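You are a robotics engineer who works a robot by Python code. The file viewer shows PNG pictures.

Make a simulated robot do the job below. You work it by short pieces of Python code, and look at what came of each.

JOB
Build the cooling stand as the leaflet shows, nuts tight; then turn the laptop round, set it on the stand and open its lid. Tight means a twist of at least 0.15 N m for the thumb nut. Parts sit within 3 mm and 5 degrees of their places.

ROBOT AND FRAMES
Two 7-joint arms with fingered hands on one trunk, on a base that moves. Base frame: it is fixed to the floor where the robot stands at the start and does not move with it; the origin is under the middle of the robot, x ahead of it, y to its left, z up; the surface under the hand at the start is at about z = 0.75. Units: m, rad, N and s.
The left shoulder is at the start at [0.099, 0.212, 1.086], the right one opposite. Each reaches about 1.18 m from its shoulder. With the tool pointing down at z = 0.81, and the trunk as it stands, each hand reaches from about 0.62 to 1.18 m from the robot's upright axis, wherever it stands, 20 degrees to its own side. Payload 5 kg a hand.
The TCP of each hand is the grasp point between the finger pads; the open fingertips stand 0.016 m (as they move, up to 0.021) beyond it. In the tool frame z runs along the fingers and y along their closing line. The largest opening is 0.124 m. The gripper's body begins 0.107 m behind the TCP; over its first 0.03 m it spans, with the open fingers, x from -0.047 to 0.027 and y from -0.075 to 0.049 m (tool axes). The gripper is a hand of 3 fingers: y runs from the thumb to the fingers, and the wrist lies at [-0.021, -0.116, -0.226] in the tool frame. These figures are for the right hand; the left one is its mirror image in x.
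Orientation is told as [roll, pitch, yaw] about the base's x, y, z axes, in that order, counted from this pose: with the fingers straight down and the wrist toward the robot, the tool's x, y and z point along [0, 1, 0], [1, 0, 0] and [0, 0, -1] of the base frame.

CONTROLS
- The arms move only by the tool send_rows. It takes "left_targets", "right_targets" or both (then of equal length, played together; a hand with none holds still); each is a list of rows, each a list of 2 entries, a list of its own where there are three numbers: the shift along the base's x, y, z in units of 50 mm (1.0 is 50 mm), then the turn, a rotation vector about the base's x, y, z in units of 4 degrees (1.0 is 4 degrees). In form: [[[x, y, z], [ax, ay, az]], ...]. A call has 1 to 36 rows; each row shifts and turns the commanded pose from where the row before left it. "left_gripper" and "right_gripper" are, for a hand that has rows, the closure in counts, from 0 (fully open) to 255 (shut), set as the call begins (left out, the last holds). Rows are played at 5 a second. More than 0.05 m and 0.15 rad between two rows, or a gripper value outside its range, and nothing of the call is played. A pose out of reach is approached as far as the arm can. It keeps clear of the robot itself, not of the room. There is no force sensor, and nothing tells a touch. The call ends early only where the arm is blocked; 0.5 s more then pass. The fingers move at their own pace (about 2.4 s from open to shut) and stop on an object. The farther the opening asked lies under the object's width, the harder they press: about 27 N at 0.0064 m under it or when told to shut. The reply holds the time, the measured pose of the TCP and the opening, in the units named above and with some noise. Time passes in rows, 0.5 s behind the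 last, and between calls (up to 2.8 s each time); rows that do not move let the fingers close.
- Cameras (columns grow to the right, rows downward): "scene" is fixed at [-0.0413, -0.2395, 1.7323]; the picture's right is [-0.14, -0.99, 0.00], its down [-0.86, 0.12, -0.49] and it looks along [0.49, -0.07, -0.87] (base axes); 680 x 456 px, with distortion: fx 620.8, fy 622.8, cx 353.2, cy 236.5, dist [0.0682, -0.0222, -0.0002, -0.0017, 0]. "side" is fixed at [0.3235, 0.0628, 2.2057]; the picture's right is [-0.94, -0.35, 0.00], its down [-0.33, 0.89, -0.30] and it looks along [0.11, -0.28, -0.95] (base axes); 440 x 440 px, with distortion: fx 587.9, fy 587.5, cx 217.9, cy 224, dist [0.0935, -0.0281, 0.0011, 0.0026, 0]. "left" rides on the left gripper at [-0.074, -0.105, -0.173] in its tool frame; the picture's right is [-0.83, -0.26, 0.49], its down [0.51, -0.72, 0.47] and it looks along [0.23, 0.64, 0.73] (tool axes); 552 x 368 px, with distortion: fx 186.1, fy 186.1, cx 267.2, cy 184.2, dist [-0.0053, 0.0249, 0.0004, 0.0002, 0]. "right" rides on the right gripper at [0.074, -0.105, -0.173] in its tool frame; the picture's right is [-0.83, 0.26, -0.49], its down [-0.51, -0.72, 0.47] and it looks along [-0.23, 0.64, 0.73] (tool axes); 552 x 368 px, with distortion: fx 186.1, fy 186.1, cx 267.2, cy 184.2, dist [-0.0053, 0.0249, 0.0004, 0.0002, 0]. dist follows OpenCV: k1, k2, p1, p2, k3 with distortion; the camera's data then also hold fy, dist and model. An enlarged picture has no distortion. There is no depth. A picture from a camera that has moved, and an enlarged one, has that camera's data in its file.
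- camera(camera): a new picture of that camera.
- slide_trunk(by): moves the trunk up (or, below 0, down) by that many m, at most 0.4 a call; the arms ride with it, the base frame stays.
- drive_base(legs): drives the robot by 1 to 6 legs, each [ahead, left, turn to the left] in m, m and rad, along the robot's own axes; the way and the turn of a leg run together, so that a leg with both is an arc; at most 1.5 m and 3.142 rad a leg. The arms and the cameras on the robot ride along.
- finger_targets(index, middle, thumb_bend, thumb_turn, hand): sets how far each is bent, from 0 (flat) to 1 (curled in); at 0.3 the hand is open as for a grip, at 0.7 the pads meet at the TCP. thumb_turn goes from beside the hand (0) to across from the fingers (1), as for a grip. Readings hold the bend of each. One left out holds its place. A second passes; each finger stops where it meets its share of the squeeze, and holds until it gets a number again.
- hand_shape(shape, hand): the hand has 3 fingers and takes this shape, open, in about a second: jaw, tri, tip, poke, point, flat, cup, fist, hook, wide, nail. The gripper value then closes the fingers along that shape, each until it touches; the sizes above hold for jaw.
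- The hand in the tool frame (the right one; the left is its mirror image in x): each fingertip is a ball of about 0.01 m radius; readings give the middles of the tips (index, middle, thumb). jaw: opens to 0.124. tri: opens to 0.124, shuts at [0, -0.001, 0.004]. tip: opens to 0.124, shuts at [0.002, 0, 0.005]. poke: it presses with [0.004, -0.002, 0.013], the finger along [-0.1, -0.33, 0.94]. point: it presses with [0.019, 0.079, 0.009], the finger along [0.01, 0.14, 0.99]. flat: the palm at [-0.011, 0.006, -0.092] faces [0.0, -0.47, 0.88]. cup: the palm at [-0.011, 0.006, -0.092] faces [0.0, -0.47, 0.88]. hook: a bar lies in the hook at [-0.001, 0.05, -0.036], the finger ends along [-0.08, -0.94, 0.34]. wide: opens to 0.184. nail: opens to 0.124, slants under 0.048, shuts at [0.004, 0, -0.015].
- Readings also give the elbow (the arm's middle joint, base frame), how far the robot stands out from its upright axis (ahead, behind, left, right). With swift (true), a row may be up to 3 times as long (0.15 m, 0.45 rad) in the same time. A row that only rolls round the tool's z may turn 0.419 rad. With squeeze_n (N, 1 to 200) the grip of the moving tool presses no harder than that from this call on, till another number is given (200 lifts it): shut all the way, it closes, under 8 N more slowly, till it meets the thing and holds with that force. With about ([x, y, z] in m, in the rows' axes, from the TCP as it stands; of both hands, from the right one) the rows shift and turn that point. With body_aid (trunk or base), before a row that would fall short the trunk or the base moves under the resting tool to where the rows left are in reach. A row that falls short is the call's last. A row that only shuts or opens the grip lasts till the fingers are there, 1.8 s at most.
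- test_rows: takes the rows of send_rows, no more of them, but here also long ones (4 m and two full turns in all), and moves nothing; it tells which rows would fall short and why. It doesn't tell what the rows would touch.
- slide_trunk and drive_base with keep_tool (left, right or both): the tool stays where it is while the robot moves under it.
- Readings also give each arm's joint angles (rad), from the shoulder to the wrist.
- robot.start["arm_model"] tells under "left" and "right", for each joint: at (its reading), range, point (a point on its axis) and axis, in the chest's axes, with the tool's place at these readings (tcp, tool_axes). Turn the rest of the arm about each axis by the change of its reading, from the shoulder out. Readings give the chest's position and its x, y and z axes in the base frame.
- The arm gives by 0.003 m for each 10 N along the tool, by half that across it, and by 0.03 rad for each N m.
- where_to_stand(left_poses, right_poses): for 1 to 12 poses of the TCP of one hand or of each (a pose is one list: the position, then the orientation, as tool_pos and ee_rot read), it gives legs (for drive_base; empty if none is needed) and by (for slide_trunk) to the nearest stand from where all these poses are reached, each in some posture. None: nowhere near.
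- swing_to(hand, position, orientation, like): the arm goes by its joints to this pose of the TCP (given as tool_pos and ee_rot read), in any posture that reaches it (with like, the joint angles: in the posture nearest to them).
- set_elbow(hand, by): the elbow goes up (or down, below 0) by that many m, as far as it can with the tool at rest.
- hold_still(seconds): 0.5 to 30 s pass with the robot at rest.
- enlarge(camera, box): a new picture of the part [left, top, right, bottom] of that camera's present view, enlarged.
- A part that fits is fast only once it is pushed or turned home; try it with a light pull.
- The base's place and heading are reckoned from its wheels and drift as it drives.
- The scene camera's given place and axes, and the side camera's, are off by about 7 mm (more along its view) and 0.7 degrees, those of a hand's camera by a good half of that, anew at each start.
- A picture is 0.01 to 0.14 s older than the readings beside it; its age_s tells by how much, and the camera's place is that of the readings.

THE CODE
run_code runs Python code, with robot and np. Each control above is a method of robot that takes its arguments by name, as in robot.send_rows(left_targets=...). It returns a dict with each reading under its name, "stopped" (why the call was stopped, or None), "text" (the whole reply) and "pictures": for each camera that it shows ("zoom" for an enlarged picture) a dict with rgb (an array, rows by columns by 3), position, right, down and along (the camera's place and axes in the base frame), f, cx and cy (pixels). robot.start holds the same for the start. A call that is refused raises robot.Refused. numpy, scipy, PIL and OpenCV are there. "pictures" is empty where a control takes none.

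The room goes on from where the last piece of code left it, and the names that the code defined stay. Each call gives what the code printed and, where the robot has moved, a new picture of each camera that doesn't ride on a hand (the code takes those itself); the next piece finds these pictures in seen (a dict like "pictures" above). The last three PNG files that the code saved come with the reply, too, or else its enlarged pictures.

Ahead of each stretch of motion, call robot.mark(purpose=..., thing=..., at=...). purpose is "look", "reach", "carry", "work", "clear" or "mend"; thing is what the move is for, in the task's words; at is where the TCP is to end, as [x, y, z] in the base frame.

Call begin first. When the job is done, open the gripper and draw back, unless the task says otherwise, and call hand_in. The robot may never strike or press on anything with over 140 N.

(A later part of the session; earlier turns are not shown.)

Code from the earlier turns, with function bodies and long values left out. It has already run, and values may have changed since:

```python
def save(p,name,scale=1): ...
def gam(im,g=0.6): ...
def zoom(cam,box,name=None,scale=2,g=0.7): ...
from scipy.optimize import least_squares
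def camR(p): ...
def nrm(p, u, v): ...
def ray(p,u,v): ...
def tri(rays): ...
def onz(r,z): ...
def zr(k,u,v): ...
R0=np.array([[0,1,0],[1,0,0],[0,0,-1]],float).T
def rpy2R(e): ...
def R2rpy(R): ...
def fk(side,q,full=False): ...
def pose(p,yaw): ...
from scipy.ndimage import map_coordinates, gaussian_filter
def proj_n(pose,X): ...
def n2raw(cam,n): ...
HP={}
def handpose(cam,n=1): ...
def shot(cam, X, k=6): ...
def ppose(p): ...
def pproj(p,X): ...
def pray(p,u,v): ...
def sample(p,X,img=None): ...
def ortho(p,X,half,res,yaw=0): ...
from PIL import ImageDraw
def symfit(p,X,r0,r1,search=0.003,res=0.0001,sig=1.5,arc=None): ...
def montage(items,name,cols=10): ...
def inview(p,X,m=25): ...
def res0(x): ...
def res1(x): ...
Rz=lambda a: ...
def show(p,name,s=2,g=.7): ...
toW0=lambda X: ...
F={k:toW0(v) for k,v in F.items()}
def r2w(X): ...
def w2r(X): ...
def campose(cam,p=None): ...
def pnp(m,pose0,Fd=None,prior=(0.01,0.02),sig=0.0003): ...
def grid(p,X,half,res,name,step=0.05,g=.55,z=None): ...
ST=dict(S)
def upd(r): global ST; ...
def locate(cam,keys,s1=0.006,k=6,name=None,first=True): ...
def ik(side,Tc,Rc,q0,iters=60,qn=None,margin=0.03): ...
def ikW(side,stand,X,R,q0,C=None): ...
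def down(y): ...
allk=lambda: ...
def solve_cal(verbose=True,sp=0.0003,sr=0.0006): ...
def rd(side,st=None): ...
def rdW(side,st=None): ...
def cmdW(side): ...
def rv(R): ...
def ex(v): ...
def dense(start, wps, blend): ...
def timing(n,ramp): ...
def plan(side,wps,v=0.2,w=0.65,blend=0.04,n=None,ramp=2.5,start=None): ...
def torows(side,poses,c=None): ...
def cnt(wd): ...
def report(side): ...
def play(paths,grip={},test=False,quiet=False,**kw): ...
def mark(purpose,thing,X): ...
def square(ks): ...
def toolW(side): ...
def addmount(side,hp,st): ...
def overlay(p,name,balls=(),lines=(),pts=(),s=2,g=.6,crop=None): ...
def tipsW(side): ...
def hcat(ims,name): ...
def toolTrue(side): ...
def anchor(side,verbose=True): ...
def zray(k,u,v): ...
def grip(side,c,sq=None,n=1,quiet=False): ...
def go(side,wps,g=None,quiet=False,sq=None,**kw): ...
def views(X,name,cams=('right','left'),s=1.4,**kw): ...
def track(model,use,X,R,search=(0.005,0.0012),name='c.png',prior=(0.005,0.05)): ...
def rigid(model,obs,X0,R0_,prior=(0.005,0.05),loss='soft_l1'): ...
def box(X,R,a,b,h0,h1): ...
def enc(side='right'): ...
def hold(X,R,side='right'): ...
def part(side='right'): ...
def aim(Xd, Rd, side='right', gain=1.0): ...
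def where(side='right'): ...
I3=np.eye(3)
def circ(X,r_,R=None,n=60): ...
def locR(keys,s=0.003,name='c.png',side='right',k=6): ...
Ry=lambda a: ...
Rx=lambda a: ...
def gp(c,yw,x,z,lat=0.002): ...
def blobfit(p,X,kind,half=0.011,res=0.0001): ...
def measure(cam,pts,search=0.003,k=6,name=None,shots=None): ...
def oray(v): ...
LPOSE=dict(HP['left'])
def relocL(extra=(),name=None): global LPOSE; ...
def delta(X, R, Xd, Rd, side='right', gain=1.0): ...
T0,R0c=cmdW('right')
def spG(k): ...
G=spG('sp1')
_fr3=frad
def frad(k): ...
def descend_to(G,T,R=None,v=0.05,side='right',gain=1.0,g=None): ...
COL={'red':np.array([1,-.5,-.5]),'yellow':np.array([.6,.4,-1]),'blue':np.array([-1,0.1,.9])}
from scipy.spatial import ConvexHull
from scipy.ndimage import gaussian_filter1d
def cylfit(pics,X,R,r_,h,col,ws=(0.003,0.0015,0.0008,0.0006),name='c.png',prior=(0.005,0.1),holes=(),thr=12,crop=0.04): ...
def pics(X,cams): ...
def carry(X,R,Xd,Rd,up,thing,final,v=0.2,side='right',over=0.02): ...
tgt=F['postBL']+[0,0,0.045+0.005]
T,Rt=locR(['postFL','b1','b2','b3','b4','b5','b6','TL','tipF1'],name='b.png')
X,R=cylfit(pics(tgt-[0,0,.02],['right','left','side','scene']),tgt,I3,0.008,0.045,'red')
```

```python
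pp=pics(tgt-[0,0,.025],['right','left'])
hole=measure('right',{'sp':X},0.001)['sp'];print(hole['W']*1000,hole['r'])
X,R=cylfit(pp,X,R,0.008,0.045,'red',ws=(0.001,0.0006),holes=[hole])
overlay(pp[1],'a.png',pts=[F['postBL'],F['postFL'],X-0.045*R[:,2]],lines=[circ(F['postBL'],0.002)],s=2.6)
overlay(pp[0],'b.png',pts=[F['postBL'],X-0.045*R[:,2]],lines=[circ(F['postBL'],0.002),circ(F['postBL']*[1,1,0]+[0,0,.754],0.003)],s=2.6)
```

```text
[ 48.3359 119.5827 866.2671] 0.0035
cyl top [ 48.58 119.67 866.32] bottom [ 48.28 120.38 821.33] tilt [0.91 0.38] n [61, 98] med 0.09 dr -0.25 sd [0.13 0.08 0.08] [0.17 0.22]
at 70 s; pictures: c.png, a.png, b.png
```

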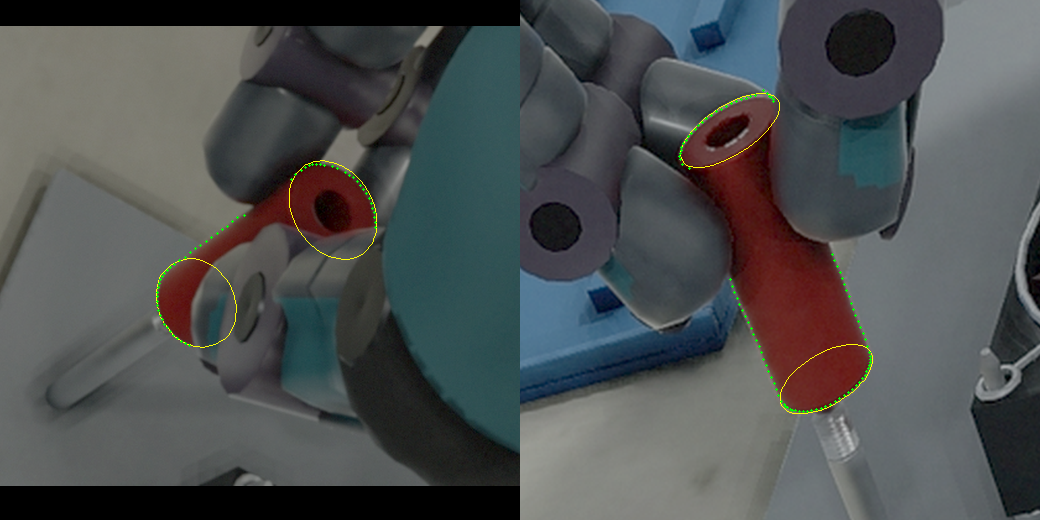

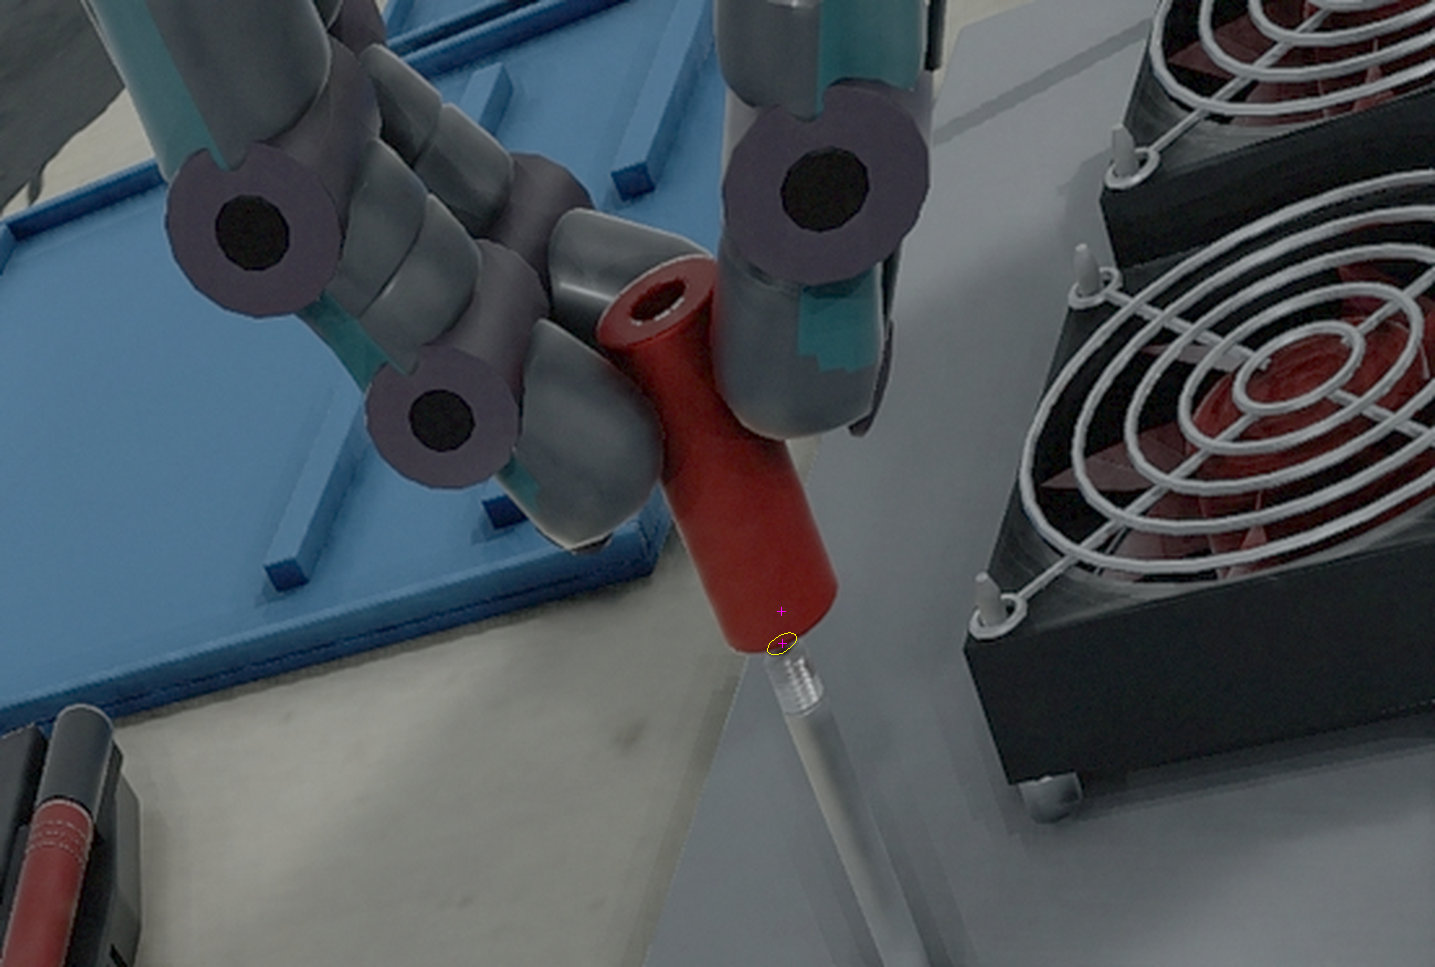

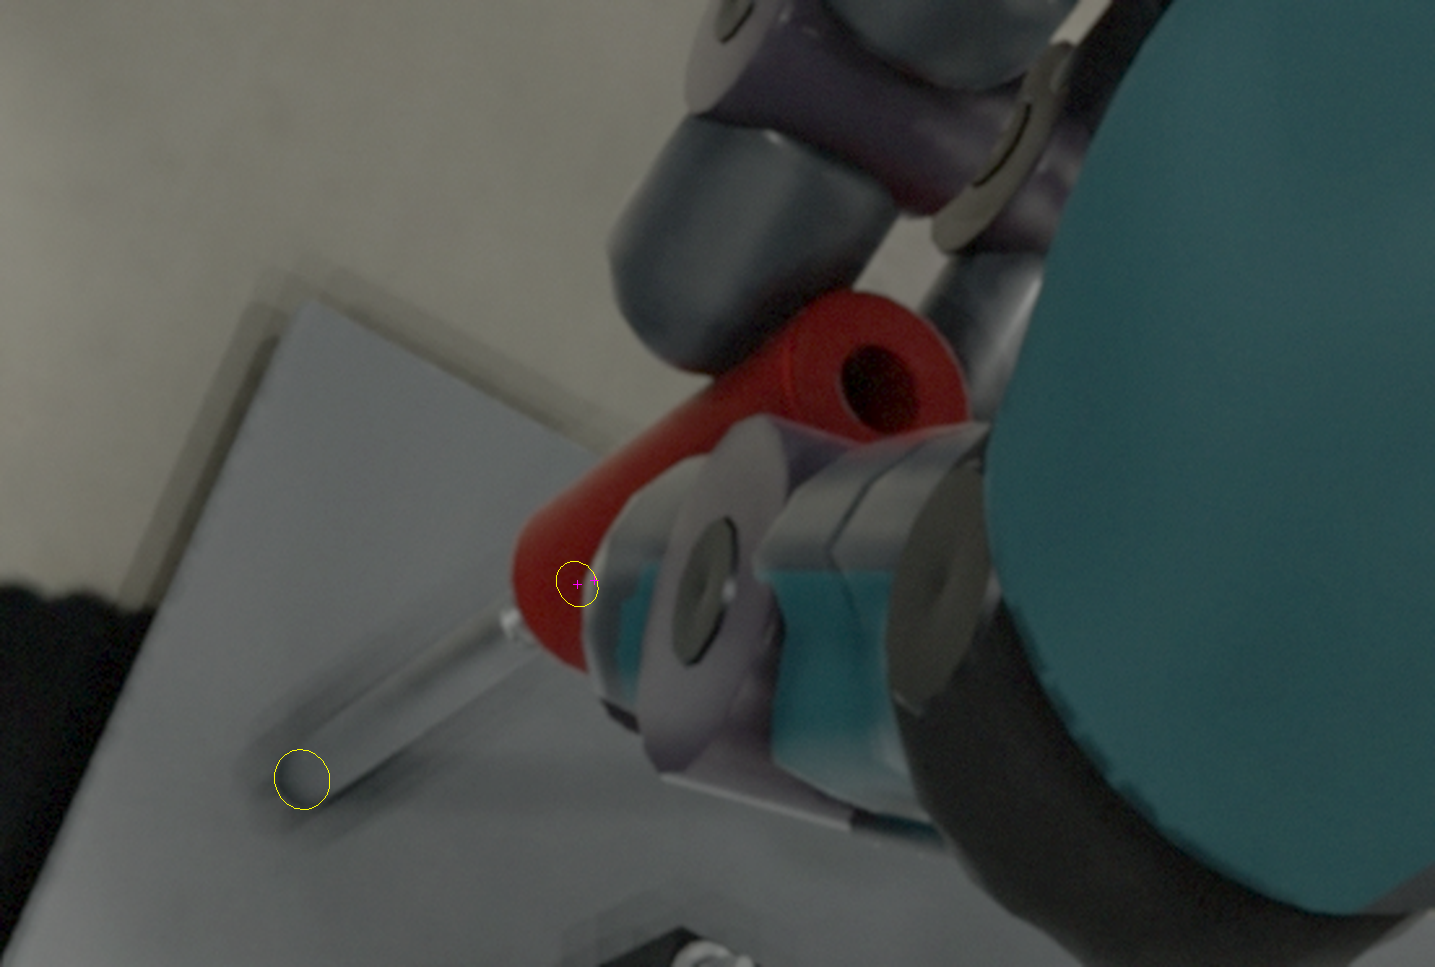

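```python
def meas_cyl(X,R,r_,h,col,keys,hk=None,cams=('right','left'),ws=(0.003,0.0015,0.0008,0.0006),prior=(0.005,0.1)):
    relocL();T,Rt=locR(keys,name=None)
    pp=pics(X-[0,0,h/2],cams)
    X,R=cylfit(pp,X,R,r_,h,col,ws=ws,name=None,prior=prior)
    hs=[]
    if hk:
        hs=[measure('right',{hk:X},0.001,shots=[pp[0]])[hk]]
    X,R=cylfit(pp,X,R,r_,h,col,ws=(0.001,0.0006),holes=hs,prior=prior,crop=max(h,0.035)*0.9)
    return X,R
KL=['postFL','b1','b2','b3','b4','b5','b6','TL']
tgt=F['postBL']+[0,0,0.045+0.001]
go('right',[delta(X,R,tgt,I3,gain=0.85)],v=0.02,quiet=True)
X,R=meas_cyl(tgt,I3,0.008,0.045,'red',KL,'sp')
bot=X-0.045*R[:,2];err=(bot-F['postBL'])[:2];print(err*1000)
if np.linalg.norm(err)<0.0008:
    c=cmdW('right');d=np.r_[(F['postBL']-(X+bot)/2)[:2]*0.7,0.7992-X[2]]
    go('right',[(c[0]+d*[1,1,0.05],c[1],0.001),(c[0]+d,c[1])],v=0.05)
    views(F['postBL']-[0,0,0.03],'a.png',cams=('right','left'),g=.55)
```

```text
left [-0.11  0.39 -0.09  0.15  0.26  0.09] {'b1': 0.01, 'b2': 0.02, 'b3': 0.09, 'b4': 0.07, 'b6': 0.07, 'TL': 0.06, 'TR': 0.04}
locR ['postFL', 'b1', 'b2', 'b3', 'b4', 'b5', 'b6'] true-enc [-0.3   0.38 -1.01 -0.56 -1.59 -1.04]
  true [ 47.98 122.57 856.37] [-0.09 -2.11 -0.21] true-cmd [ 0.28  0.46 -0.86] [-0.14 -0.   -0.22]
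cyl top [ 50.35 120.02 861.48] bottom [ 50.21 120.03 816.48] tilt [0.02 0.17] n [63, 97] med 0.06 dr -0.22 sd [0.1  0.1  0.07] [0.18 0.17]
cyl top [ 50.33 119.99 861.47] bottom [ 50.22 120.03 816.47] tilt [0.06 0.15] n [65, 97] med 0.06 dr -0.23 sd [0.09 0.07 0.07] [0.14 0.16]
[0.2213 0.0195]
t 72.5
right W [ 46.2 121.9 795.7] rpy [-0.1 -2.1 -0. ] err [-1.3 -0.2  0.8] [-0.14  0.05 -0.06] w 0.0072 q [0.986, 0.307, -0.998, 1.874, 0.082, -1.564, 1.026]
at 72 s; pictures: scene, side, c.png, a.png
```

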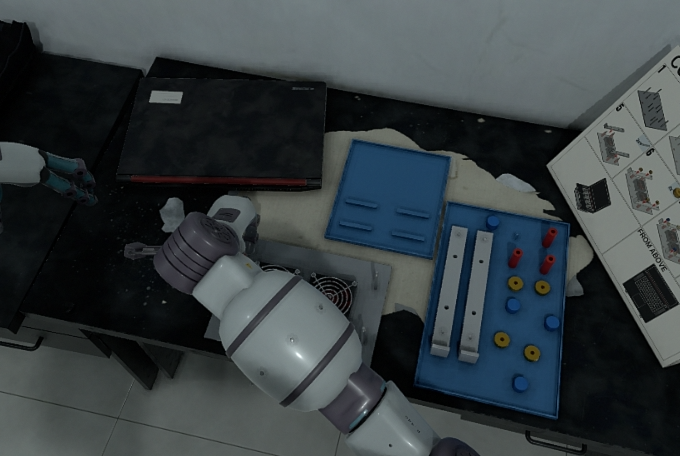

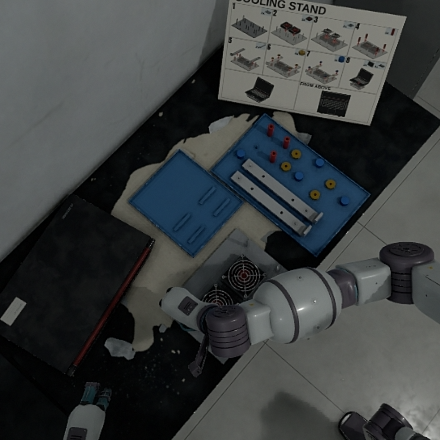

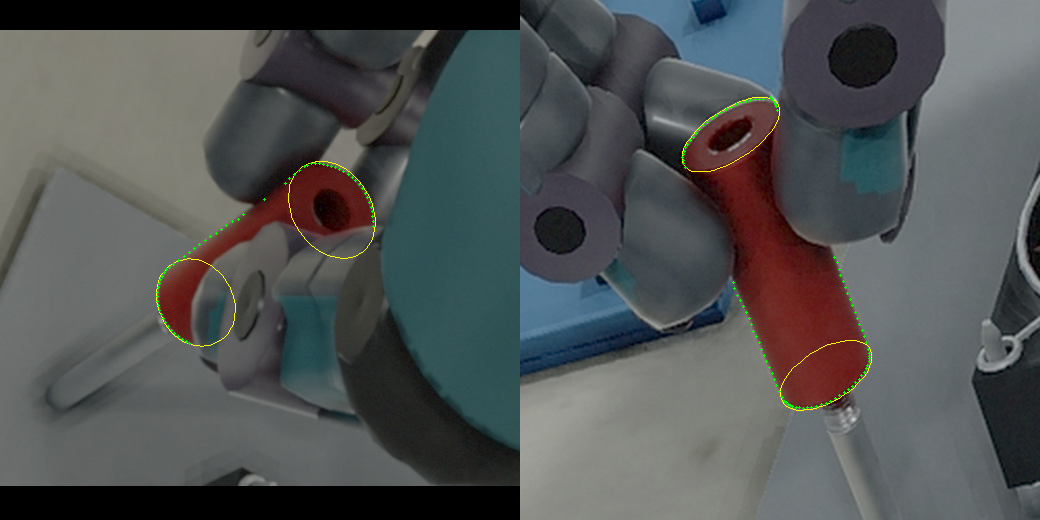

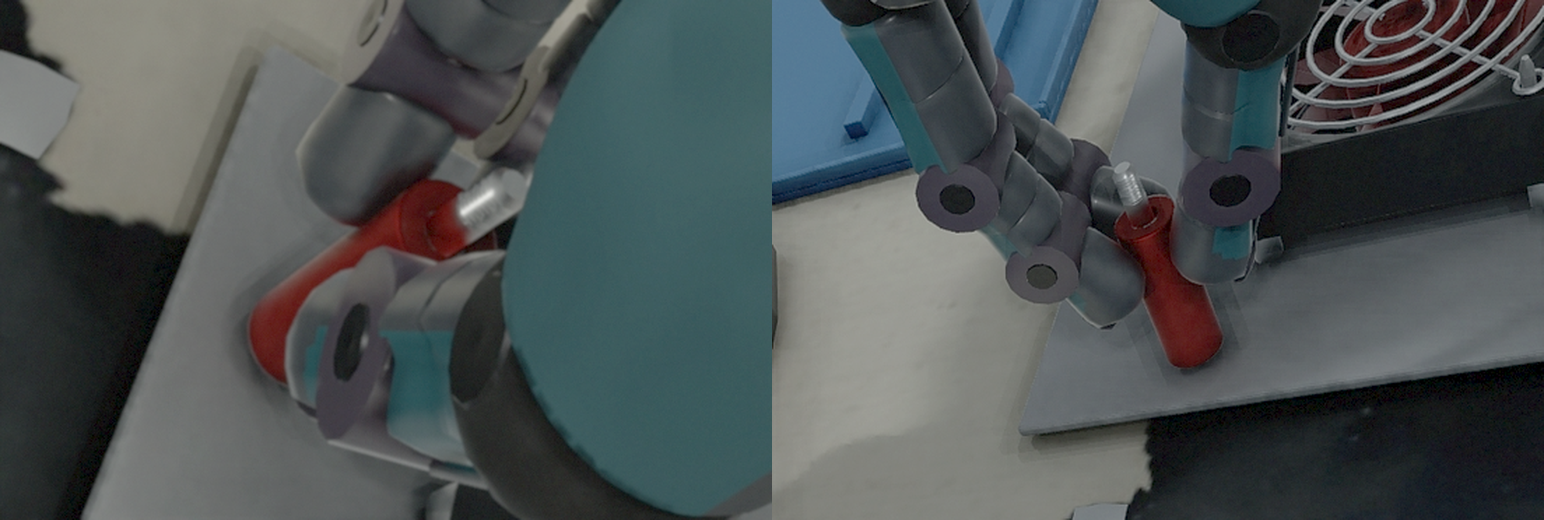

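```python
TRAYK=lambda:[k for k in F if k[:2]=='sp' or k[0] in'rnc']
def leave_and_reach(thing_left,thing,G,Rg,w,hover=0.022,up=0.865,v=0.23,wrel=None):
    T0,R0c=cmdW('right')
    mark('clear',thing_left,[T0[0],T0[1],up])
    grip('right',cnt(wrel or w),quiet=True)
    mark('reach',thing,G)
    go('right',[([T0[0],T0[1],up],R0c,0.03),([G[0],G[1],max(up,G[2]+hover+0.04)],Rg,0.035),(G+[0,0,hover],Rg)],v=v,quiet=True,g=cnt(w) if wrel else None)
def near(X,n=8,excl=()):
    return sorted([k for k in TRAYK() if k not in excl],key=lambda k:np.linalg.norm((F[k]-X+[0.03,-0.02,0])[:2]))[:n]
def pick_spacer(k,left='spacer'):
    G=spG(k);leave_and_reach(left,'spacer',G,R0,0.032)
    T,Rt=locR(near(F[k]),name=None)
    assert np.linalg.norm(T-G-[0,0,0.022])<0.004
    descend_to(G,T,gain=0.8);grip('right',255,8,n=3,quiet=True);print('width',ST['right_grip_width'],ST['right_fingertips'])
    X0=F.pop(k);locR(near(X0),name=None)
    return cylfit(pics(X0-[0,0,.02],['right','left','side']),X0,I3,0.008,0.045,'red',name=None)
def hover_spacer(X,R,post,keys):
    tgt=F[post]+[0,0,0.045+0.005]
    carry(X,R,tgt,I3,0.89,'spacer',-0.067)
    return meas_cyl(tgt,I3,0.008,0.045,'red',keys,'sp')
def seat_spacer(X,R,post,keys):
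    for i in range(3):
        bot=X-0.045*R[:,2];err=(bot-F[post])[:2];print('err',err*1000)
        if np.linalg.norm(err)<0.0007 and (i>0 or np.linalg.norm(rv(R)[:2])<0.015): break
        tgt=F[post]+[0,0,0.045+0.0018-0.0005*i]
        go('right',[delta(X,R,tgt,I3,gain=0.8)],v=0.02,quiet=True)
        X,R=meas_cyl(tgt,I3,0.008,0.045,'red',keys,'sp')
    else:
        print('not aligned');return X,R
    c=cmdW('right');d=np.r_[(F[post]-(X+bot)/2)[:2]*0.7,0.7992-X[2]]
    go('right',[(c[0]+d*[1,1,0.05],c[1],0.001),(c[0]+d,c[1])],v=0.05)
    views(F[post]-[0,0,0.03],'a.png',cams=('right','left'),g=.55)
    return X,R
X,R=pick_spacer('sp2')
KF=['b1','b2','b3','b4','b5','b6','TL','postBL','tipF1']
X,R=hover_spacer(X,R,'postFL',KF)
```

```text
locR ['sp4', 'sp2', 'sp3', 'n2', 'n1', 'c1', 'r2hB'] true-enc [ 0.91 -0.5  -1.05  0.7  -1.39  0.32]
  true [ 206.33 -398.59  813.14] [-0.09  0.   -0.05] true-cmd [ 0.39  0.39 -0.05] [-0.09  0.   -0.05]
width 0.0057 [[0.0083, 0.0124, 0.0046], [-0.0155, 0.007, 0.005], [-0.0006, -0.0159, 0.0034]]
locR ['sp4', 'sp3', 'n2', 'n1', 'c1', 'r2hB'] true-enc [ 1.33  1.8  -0.56 -0.26 -0.65 -0.1 ]
  true [ 206.65 -398.93  791.04] [-0.13 -0.03 -0.06] true-cmd [ 1.03  0.36 -0.19] [-0.13 -0.03 -0.06]
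cyl top [ 207.5  -400.6   795.28] bottom [ 207.65 -401.6   750.29] tilt [-1.26 -0.19] n [58, 81, 44] med 0.13 dr -0.33 sd [0.08 0.08 0.09] [0.21 0.16]
left [ 0.08 -0.33  0.24  0.04 -0.18 -0.1 ] {'b1': 0.07, 'b2': 0.05, 'b3': 0.05, 'b4': 0.09, 'b6': 0.07, 'TL': 0.02, 'TR': 0.06}
locR ['b1', 'b2', 'b3', 'b4', 'b5', 'b6', 'TL', 'postBL'] true-enc [ 1.02  0.54  1.21  0.97 -0.7  -1.26]
  true [-52.31 120.37 861.94] [ 1.04  0.09 -0.29] true-cmd [-0.41 -1.04 -0.38] [-0.22 -0.09 -0.29]
cyl top [-51.24 118.66 865.61] bottom [-52.3  119.85 820.64] tilt [1.52 1.35] n [71, 107] med 0.07 dr -0.19 sd [0.06 0.1  0.06] [0.18 0.12]
cyl top [-51.23 118.6  865.59] bottom [-52.3  119.86 820.62] tilt [1.61 1.36] n [71, 107] med 0.07 dr -0.19 sd [0.06 0.1  0.06] [0.19 0.12]
at 85 s; pictures: scene, side, c.png
```

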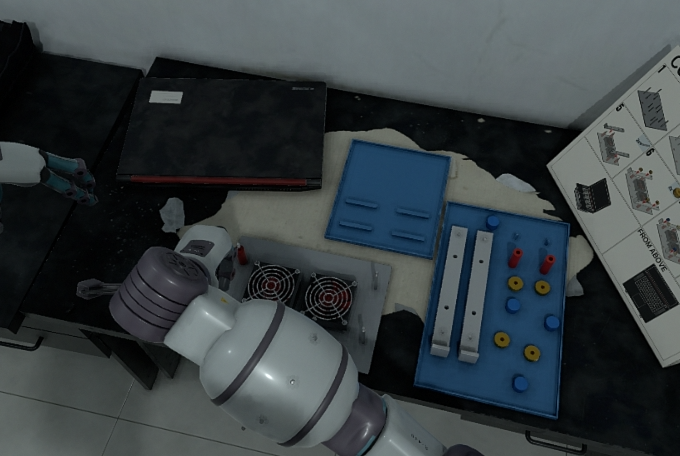

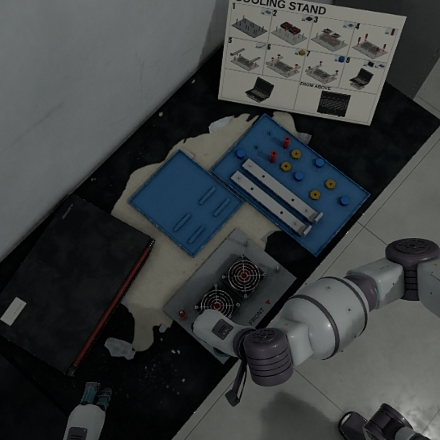

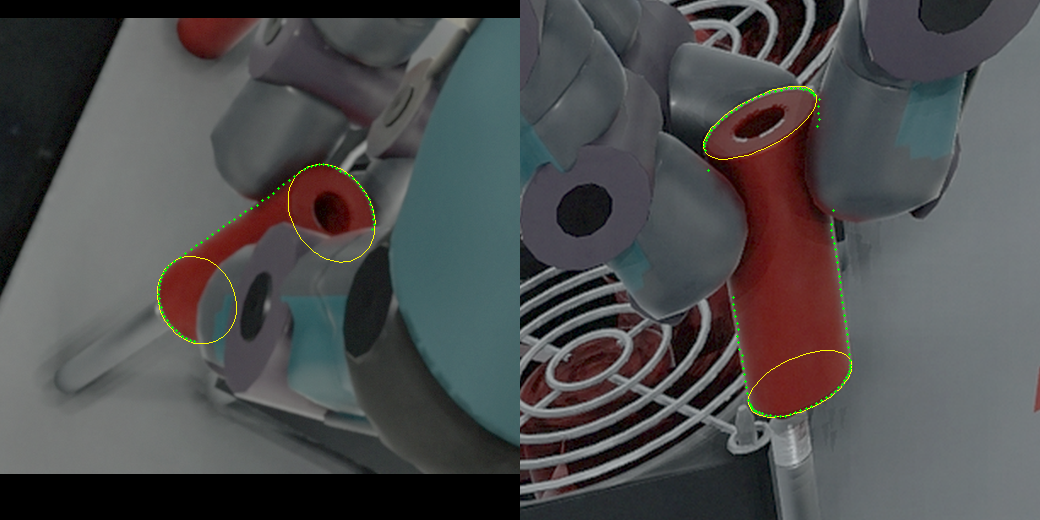

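```python
X,R=seat_spacer(X,R,'postFL',KF)
```

```text
err [-2.3031 -0.1512]
left [-0.07  0.45 -0.09  0.31  0.17  0.28] {'b1': 0.08, 'b2': 0.04, 'b3': 0.12, 'b4': 0.06, 'b6': 0.07, 'TL': 0.04, 'TR': 0.04}
locR ['b1', 'b2', 'b3', 'b4', 'b5', 'b6', 'TL'] true-enc [ 0.19  1.25 -0.89  0.3  -0.17 -0.13]
  true [-51.13 121.65 859.75] [-0.22 -1.19 -0.3 ] true-cmd [-0.3  -0.79 -0.03] [ 0.12 -0.02 -0.31]
cyl top [-50.2  120.06 863.66] bottom [-50.28 120.29 818.66] tilt [0.3 0.1] n [71, 105] med 0.07 dr -0.20 sd [0.06 0.09 0.06] [0.18 0.12]
cyl top [-50.2  120.   863.65] bottom [-50.27 120.28 818.65] tilt [0.35 0.09] n [71, 105] med 0.06 dr -0.20 sd [0.06 0.09 0.06] [0.17 0.12]
err [-0.2677  0.268 ]
t 87.9
right W [-52.1 121.6 797.3] rpy [-0.  -1.2 -0.2] err [-1.4 -0.7  2. ] [ 0.32 -0.02 -0.22] w 0.0021 q [0.925, 0.365, -1.094, 2.075, 0.033, -1.691, 1.134]
at 88 s; pictures: scene, side, c.png, a.png
```

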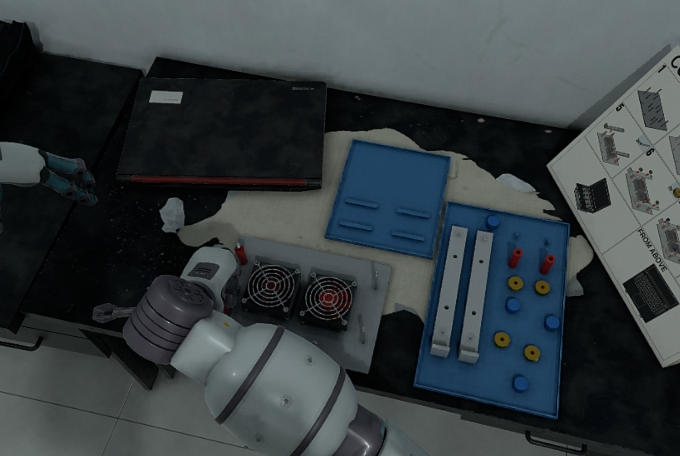

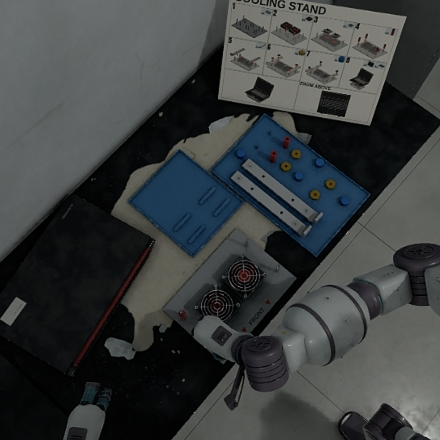

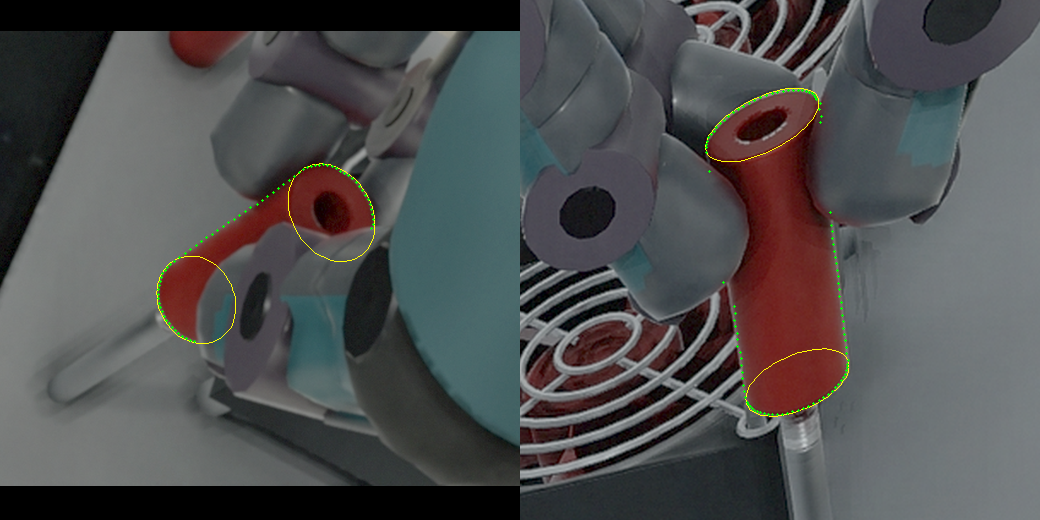

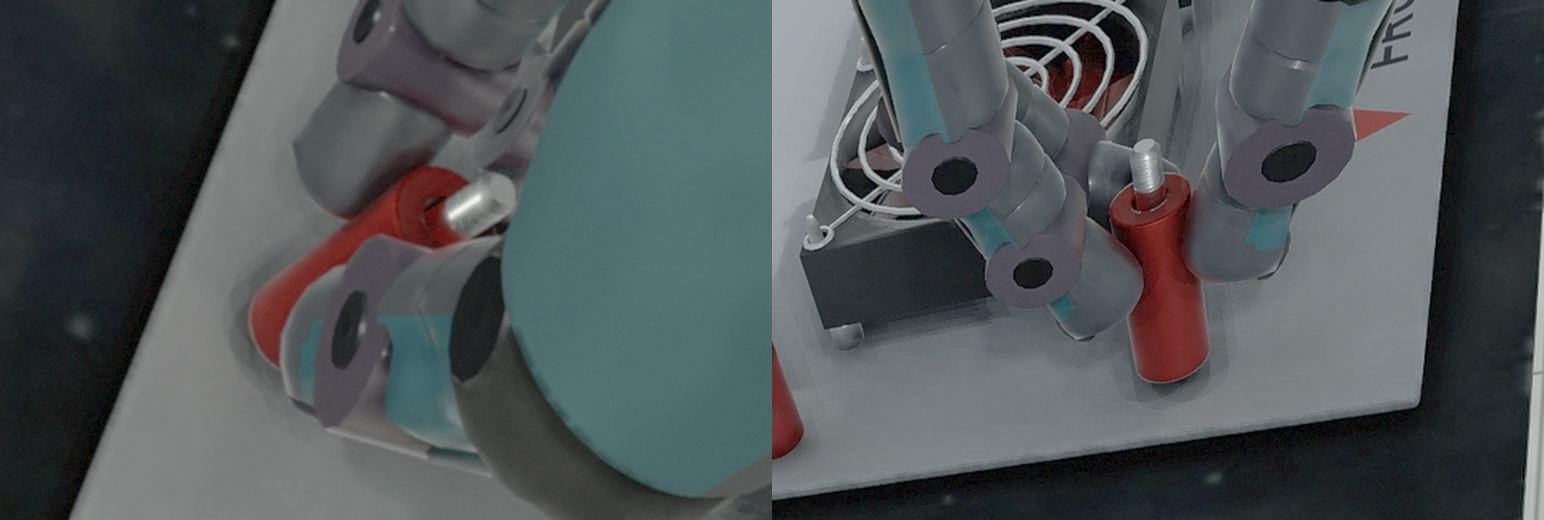

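```python
def spG(k): return F[k]+[-0.0027,0.0037,-0.004]
X,R=pick_spacer('sp3')
KB=['tipB1','tipB2','tipB3','tipF2','tipF3','tipF4','tipF1','postFR','TR','TL','r1hF']
tgt=F['postBR']+[0,0,0.045+0.005]
carry(X,R,tgt,I3,0.885,'spacer',-0.067)
X,R=meas_cyl(tgt,I3,0.008,0.045,'red',KB,'sp',cams=('right','left','side'))
```

```text
locR ['n1', 'sp3', 'r2hB', 'c2', 'n2', 'r1hB', 'r2hF'] true-enc [ 0.28  0.68 -1.26 -0.85 -0.43 -2.28]
  true [ 151.33 -343.94  812.3 ] [-0.11 -0.21 -0.1 ] true-cmd [ 0.9  -0.64 -0.88] [-0.11 -0.21 -0.1 ]
width 0.005 [[0.0092, 0.0076, 0.0045], [-0.015, 0.0139, 0.0045], [0.0009, -0.0131, 0.0033]]
locR ['n1', 'r2hB', 'c2', 'n2', 'r1hB', 'r2hF', 'c1'] true-enc [ 1.91 -0.29 -0.8  -1.87  1.74 -0.93]
  true [ 150.92 -343.11  791.49] [-0.15 -0.17 -0.12] true-cmd [ 1.2  -0.32 -0.56] [-0.15 -0.17 -0.12]
cyl top [ 153.67 -349.41  795.71] bottom [ 152.7  -346.94  750.79] tilt [3.14 1.23] n [43, 75, 44] med 0.08 dr -0.21 sd [0.08 0.09 0.07] [0.18 0.14]
left [ 0.04 -0.42 -0.08  0.    0.06 -0.14] {'b1': 0.03, 'b2': 0.03, 'b3': 0.07, 'b4': 0.08, 'b6': 0.05, 'TL': 0.03, 'TR': 0.04}
locR ['tipB1', 'tipB2', 'tipF4', 'postFR', 'TR', 'r1hF'] true-enc [ 0.97 -0.6   0.87  0.57 -1.1   0.8 ]
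  true [  47.11 -113.6   860.66] [-3.39 -1.37 -0.21] true-cmd [ 0.88 -0.03 -1.57] [-0.24 -0.14 -0.25]
cyl top [  49.42 -119.89  865.19] bottom [  48.83 -120.32  820.2 ] tilt [-0.54  0.75] n [43, 87, 7] med 0.06 dr -0.25 sd [0.12 0.15 0.06] [0.23 0.2 ]
cyl top [  49.47 -119.97  865.18] bottom [  48.83 -120.33  820.18] tilt [-0.46  0.81] n [43, 87, 7] med 0.05 dr -0.26 sd [0.12 0.15 0.06] [0.22 0.19]
at 99 s; pictures: scene, side, c.png
```

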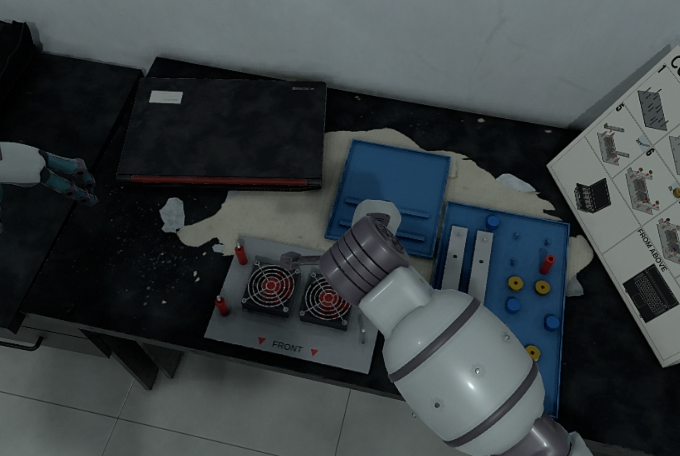

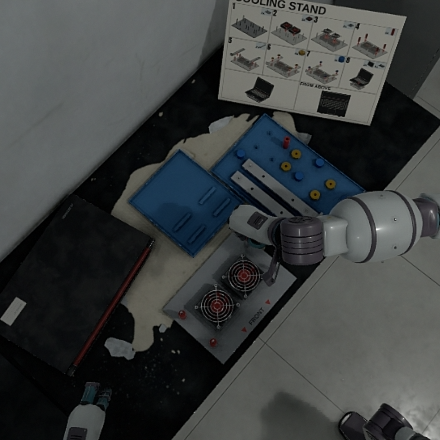

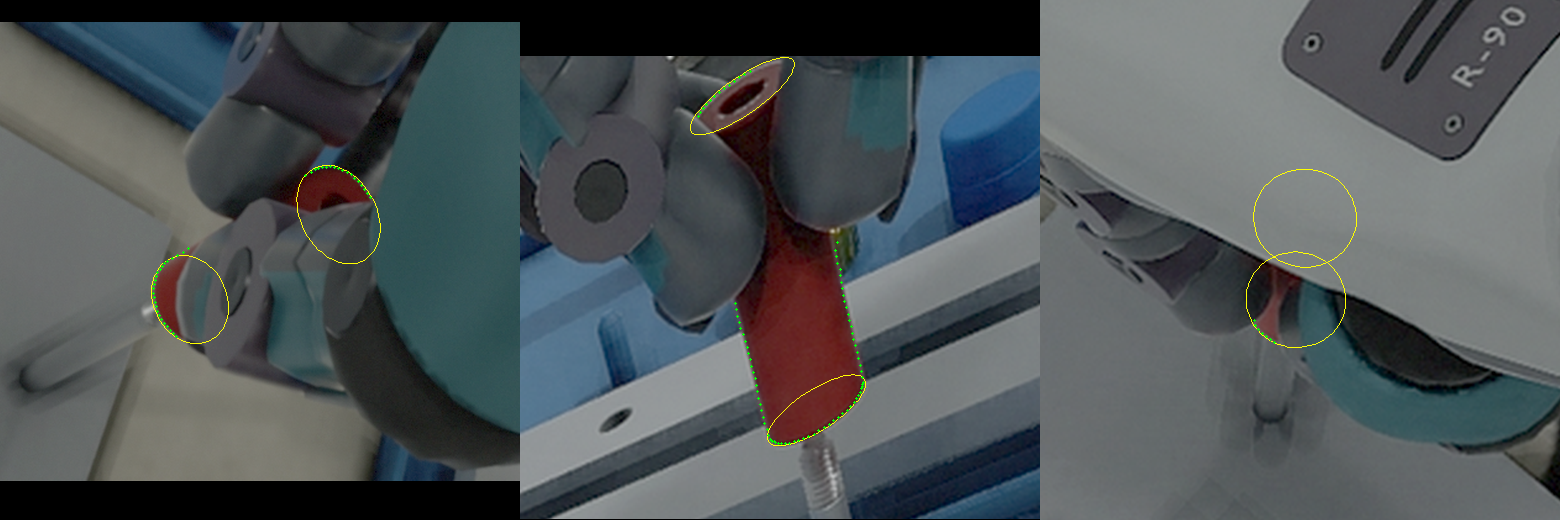

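```python
def seat_spacer(X,R,post,keys,hk='sp',cams=('right','left')):
    for i in range(3):
        bot=X-0.045*R[:,2];err=(bot-F[post])[:2];print('err',err*1000)
        if np.linalg.norm(err)<0.0007 and (i>0 or np.linalg.norm(rv(R)[:2])<0.015): break
        tgt=F[post]+[0,0,0.045+0.0018-0.0005*i]
        go('right',[delta(X,R,tgt,I3,gain=0.8)],v=0.02,quiet=True)
        X,R=meas_cyl(tgt,I3,0.008,0.045,'red',keys,hk,cams=cams)
    else:
        print('not aligned');return X,R
    c=cmdW('right');d=np.r_[(F[post]-(X+bot)/2)[:2]*0.7,0.7990-X[2]]
    go('right',[(c[0]+d*[1,1,0.05],c[1],0.001),(c[0]+d,c[1])],v=0.05)
    views(F[post]-[0,0,0.03],'a.png',cams=('right','left'),g=.55)
    return X,R
X,R=seat_spacer(X,R,'postBR',KB,hk=None)
```

```text
err [-1.2715 -0.3497]
left [ 0.01  0.04  0.2  -0.18  0.04 -0.04] {'b1': 0.02, 'b2': 0.02, 'b3': 0.07, 'b4': 0.06, 'b6': 0.08, 'TL': 0.03, 'TR': 0.03}
locR ['tipB1', 'tipB2', 'tipB3', 'tipF3', 'postFR', 'TR', 'r1hF'] true-enc [ 0.21  0.39 -0.89 -0.09 -1.93 -0.09]
  true [  47.5  -114.42  859.49] [-2.94 -2.04 -0.24] true-cmd [ 0.72 -0.87 -0.69] [-0.25  0.01 -0.27]
cyl top [  49.91 -120.95  863.81] bottom [  49.79 -120.98  818.81] tilt [-0.04  0.15] n [44, 92] med 0.06 dr -0.24 sd [0.12 0.16 0.05] [0.24 0.19]
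cyl top [  49.91 -120.93  863.81] bottom [  49.79 -120.97  818.81] tilt [-0.05  0.15] n [43, 93] med 0.05 dr -0.25 sd [0.12 0.16 0.05] [0.24 0.19]
err [-0.3095 -0.9928]
left [ 0.03  0.2  -0.08  0.09  0.07 -0.01] {'b1': 0.02, 'b2': 0.02, 'b3': 0.07, 'b4': 0.06, 'b6': 0.08, 'TL': 0.02, 'TR': 0.02}
locR ['tipB1', 'tipB2', 'tipF3', 'TR', 'r1hF'] true-enc [ 1.71  1.33 -0.4  -0.34 -1.04 -0.5 ]
  true [  47.3  -113.18  858.31] [-2.93 -1.97 -0.2 ] true-cmd [ 0.36 -0.39 -0.69] [-0.29  0.22 -0.23]
cyl top [  49.75 -119.67  862.54] bottom [  49.41 -119.8   817.54] tilt [-0.16  0.43] n [44, 94] med 0.05 dr -0.25 sd [0.13 0.16 0.06] [0.25 0.2 ]
cyl top [  49.76 -119.71  862.55] bottom [  49.41 -119.79  817.55] tilt [-0.1   0.44] n [45, 94] med 0.06 dr -0.26 sd [0.13 0.16 0.06] [0.25 0.2 ]
err [-0.6893  0.1886]
left [ 0.01  0.02  0.11 -0.08  0.04 -0.01] {'b1': 0.02, 'b2': 0.03, 'b3': 0.06, 'b4': 0.06, 'b6': 0.08, 'TL': 0.02, 'TR': 0.02}
locR ['tipB1', 'tipB2', 'tipF3', 'postFR', 'TR', 'r1hF'] true-enc [ 1.89  0.69  0.1  -0.02 -1.89 -1.29]
  true [  47.58 -112.96  857.52] [-2.79 -2.64 -0.2 ] true-cmd [ 0.33  0.04 -1.05] [-0.26 -0.   -0.23]
cyl top [  49.98 -119.5   861.79] bottom [  50.29 -119.44  816.79] tilt [ 0.07 -0.39] n [43, 91] med 0.06 dr -0.26 sd [0.12 0.16 0.06] [0.24 0.19]
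cyl top [  49.97 -119.48  861.81] bottom [  50.28 -119.41  816.81] tilt [ 0.09 -0.4 ] n [44, 91] med 0.05 dr -0.26 sd [0.12 0.16 0.06] [0.24 0.19]
not aligned
at 100 s; pictures: scene, side, c.png
```

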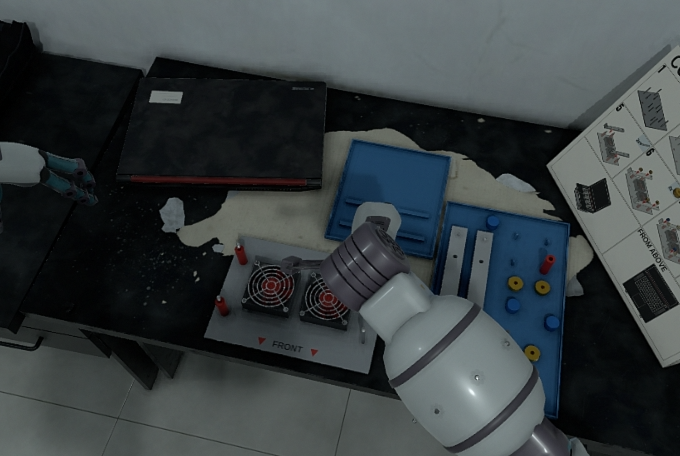

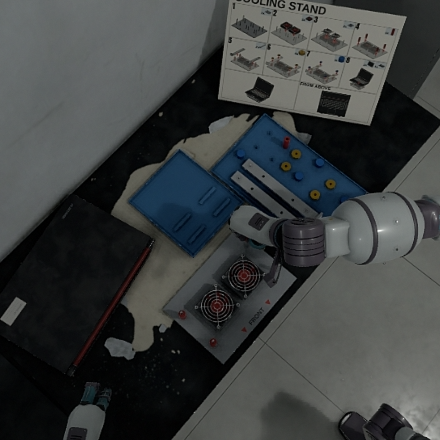

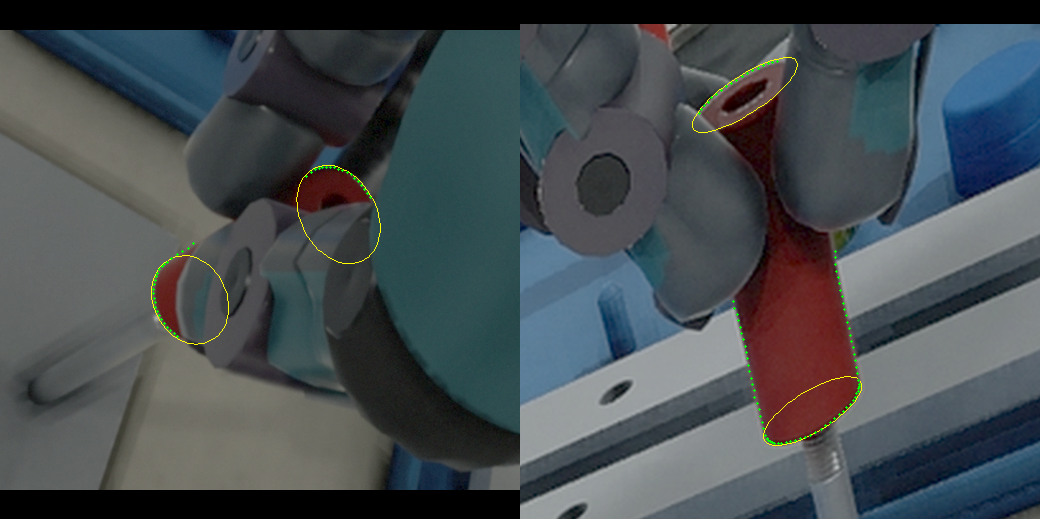

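```python
def seat_spacer(X,R,post,keys,hk='sp',cams=('right','left')):
    for i in range(4):
        bot=X-0.045*R[:,2];err=(bot-F[post])[:2];print('err',err*1000)
        if np.linalg.norm(err)<0.00095 and np.linalg.norm(rv(R)[:2])<0.018: break
        if i==3: print('not aligned');return X,R
        tgt=F[post]+[0,0,0.045+0.0015-0.0005*i]
        go('right',[delta(X,R,tgt,I3,gain=0.75)],v=0.02,quiet=True)
        X,R=meas_cyl(tgt,I3,0.008,0.045,'red',keys,hk,cams=cams)
    c=cmdW('right');d=np.r_[(F[post]-(X+bot)/2)[:2]*0.5,0.7992-X[2]]
    go('right',[(c[0]+d*[1,1,0.05],c[1],0.001),(c[0]+d,c[1])],v=0.05)
    views(F[post]-[0,0,0.03],'a.png',cams=('right','left'),g=.55)
    return X,R
X,R=seat_spacer(X,R,'postBR',KB,hk=None)
```

```text
err [0.1833 0.5683]
t 102.3
right W [  46.6 -113.5  796.5] rpy [-2.8 -2.7 -0.2] err [-0.7 -0.3  0.6] [-0.25 -0.11 -0.18] w 0.0035 q [0.883, 0.74, -0.834, 2.04, 0.278, -1.365, 0.932]
at 102 s; pictures: scene, side, a.png
```

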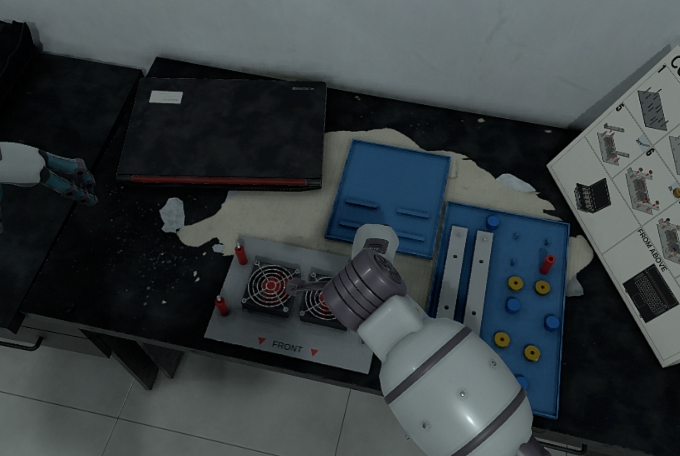

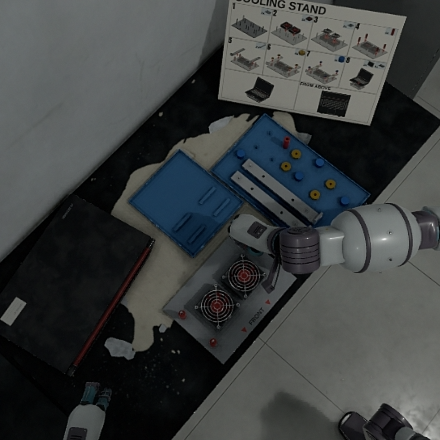

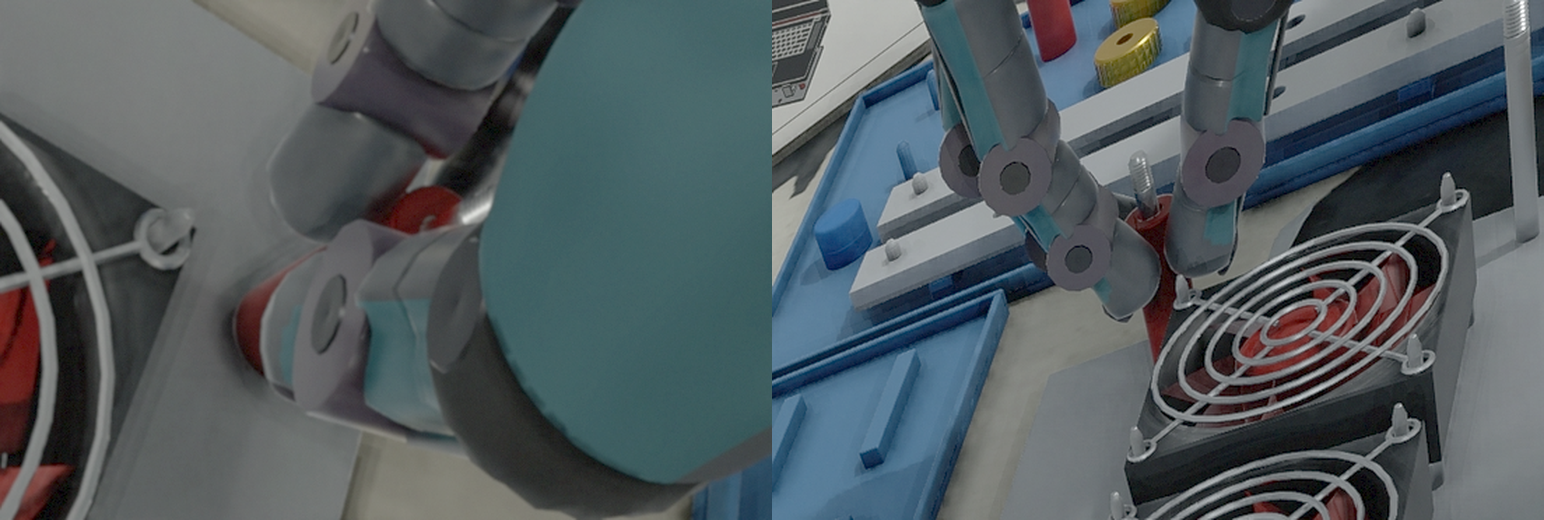

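```python
def spG(k): return F[k]+[-0.0027,0.0028,-0.004]
X,R=pick_spacer('sp4')
KR=['tipF1','tipF2','tipF3','tipF4','tipB2','tipB3','tipB4','postBR','TR','TL']
tgt=F['postFR']+[0,0,0.045+0.005]
carry(X,R,tgt,I3,0.885,'spacer',-0.067)
X,R=meas_cyl(tgt,I3,0.008,0.045,'red',KR,'sp',cams=('right','left','side'))
```

```text
locR ['n2', 'n1', 'sp4', 'c2', 'c3', 'r2hB', 'r2hF'] true-enc [ 2.31  0.09 -0.42  0.65 -0.39 -1.58]
  true [ 152.27 -399.45  813.27] [-0.08 -0.06 -0.3 ] true-cmd [ 1.84 -0.3   0.1 ] [-0.08 -0.06 -0.3 ]
width 0.0057 [[0.0089, 0.0106, 0.0048], [-0.0161, 0.0135, 0.0051], [-0.0006, -0.0131, 0.0035]]
locR ['n2', 'n1', 'c2', 'c3', 'r2hB', 'r2hF', 'c1'] true-enc [ 1.7  -0.82 -0.86 -0.16  0.21 -2.85]
  true [ 150.2  -399.46  790.86] [-0.09 -0.02 -0.32] true-cmd [ 1.24 -0.55 -0.22] [-0.09 -0.02 -0.32]
cyl top [ 153.15 -403.83  796.23] bottom [ 152.44 -401.99  751.28] tilt [2.34 0.9 ] n [50, 51, 65] med 0.08 dr -0.22 sd [0.07 0.09 0.14] [0.17 0.12]
left [ 0.12 -0.23  0.04  0.03 -0.15 -0.12] {'b1': 0.04, 'b2': 0.05, 'b3': 0.05, 'b4': 0.06, 'b6': 0.06, 'TL': 0.03, 'TR': 0.04}
locR ['tipF1', 'tipF2', 'tipF3', 'tipF4', 'tipB2', 'tipB3', 'tipB4', 'TR', 'TL'] true-enc [ 1.4   0.77 -0.72 -0.62 -0.13  0.91]
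  true [ -53.9  -116.14  860.82] [-2.61 -0.71  0.1 ] true-cmd [ 0.17 -0.89 -0.09] [-0.26  0.19  0.07]
cyl top [ -51.36 -120.14  866.08] bottom [ -51.63 -122.55  821.14] tilt [-3.06  0.35] n [55, 27, 10] med 0.08 dr -0.09 sd [0.23 0.14 0.09] [0.27 0.32]
cyl top [ -51.32 -120.1   866.06] bottom [ -51.61 -122.54  821.13] tilt [-3.11  0.37] n [55, 27, 10] med 0.08 dr -0.11 sd [0.2  0.09 0.09] [0.18 0.28]
at 112 s; pictures: scene, side, c.png
```

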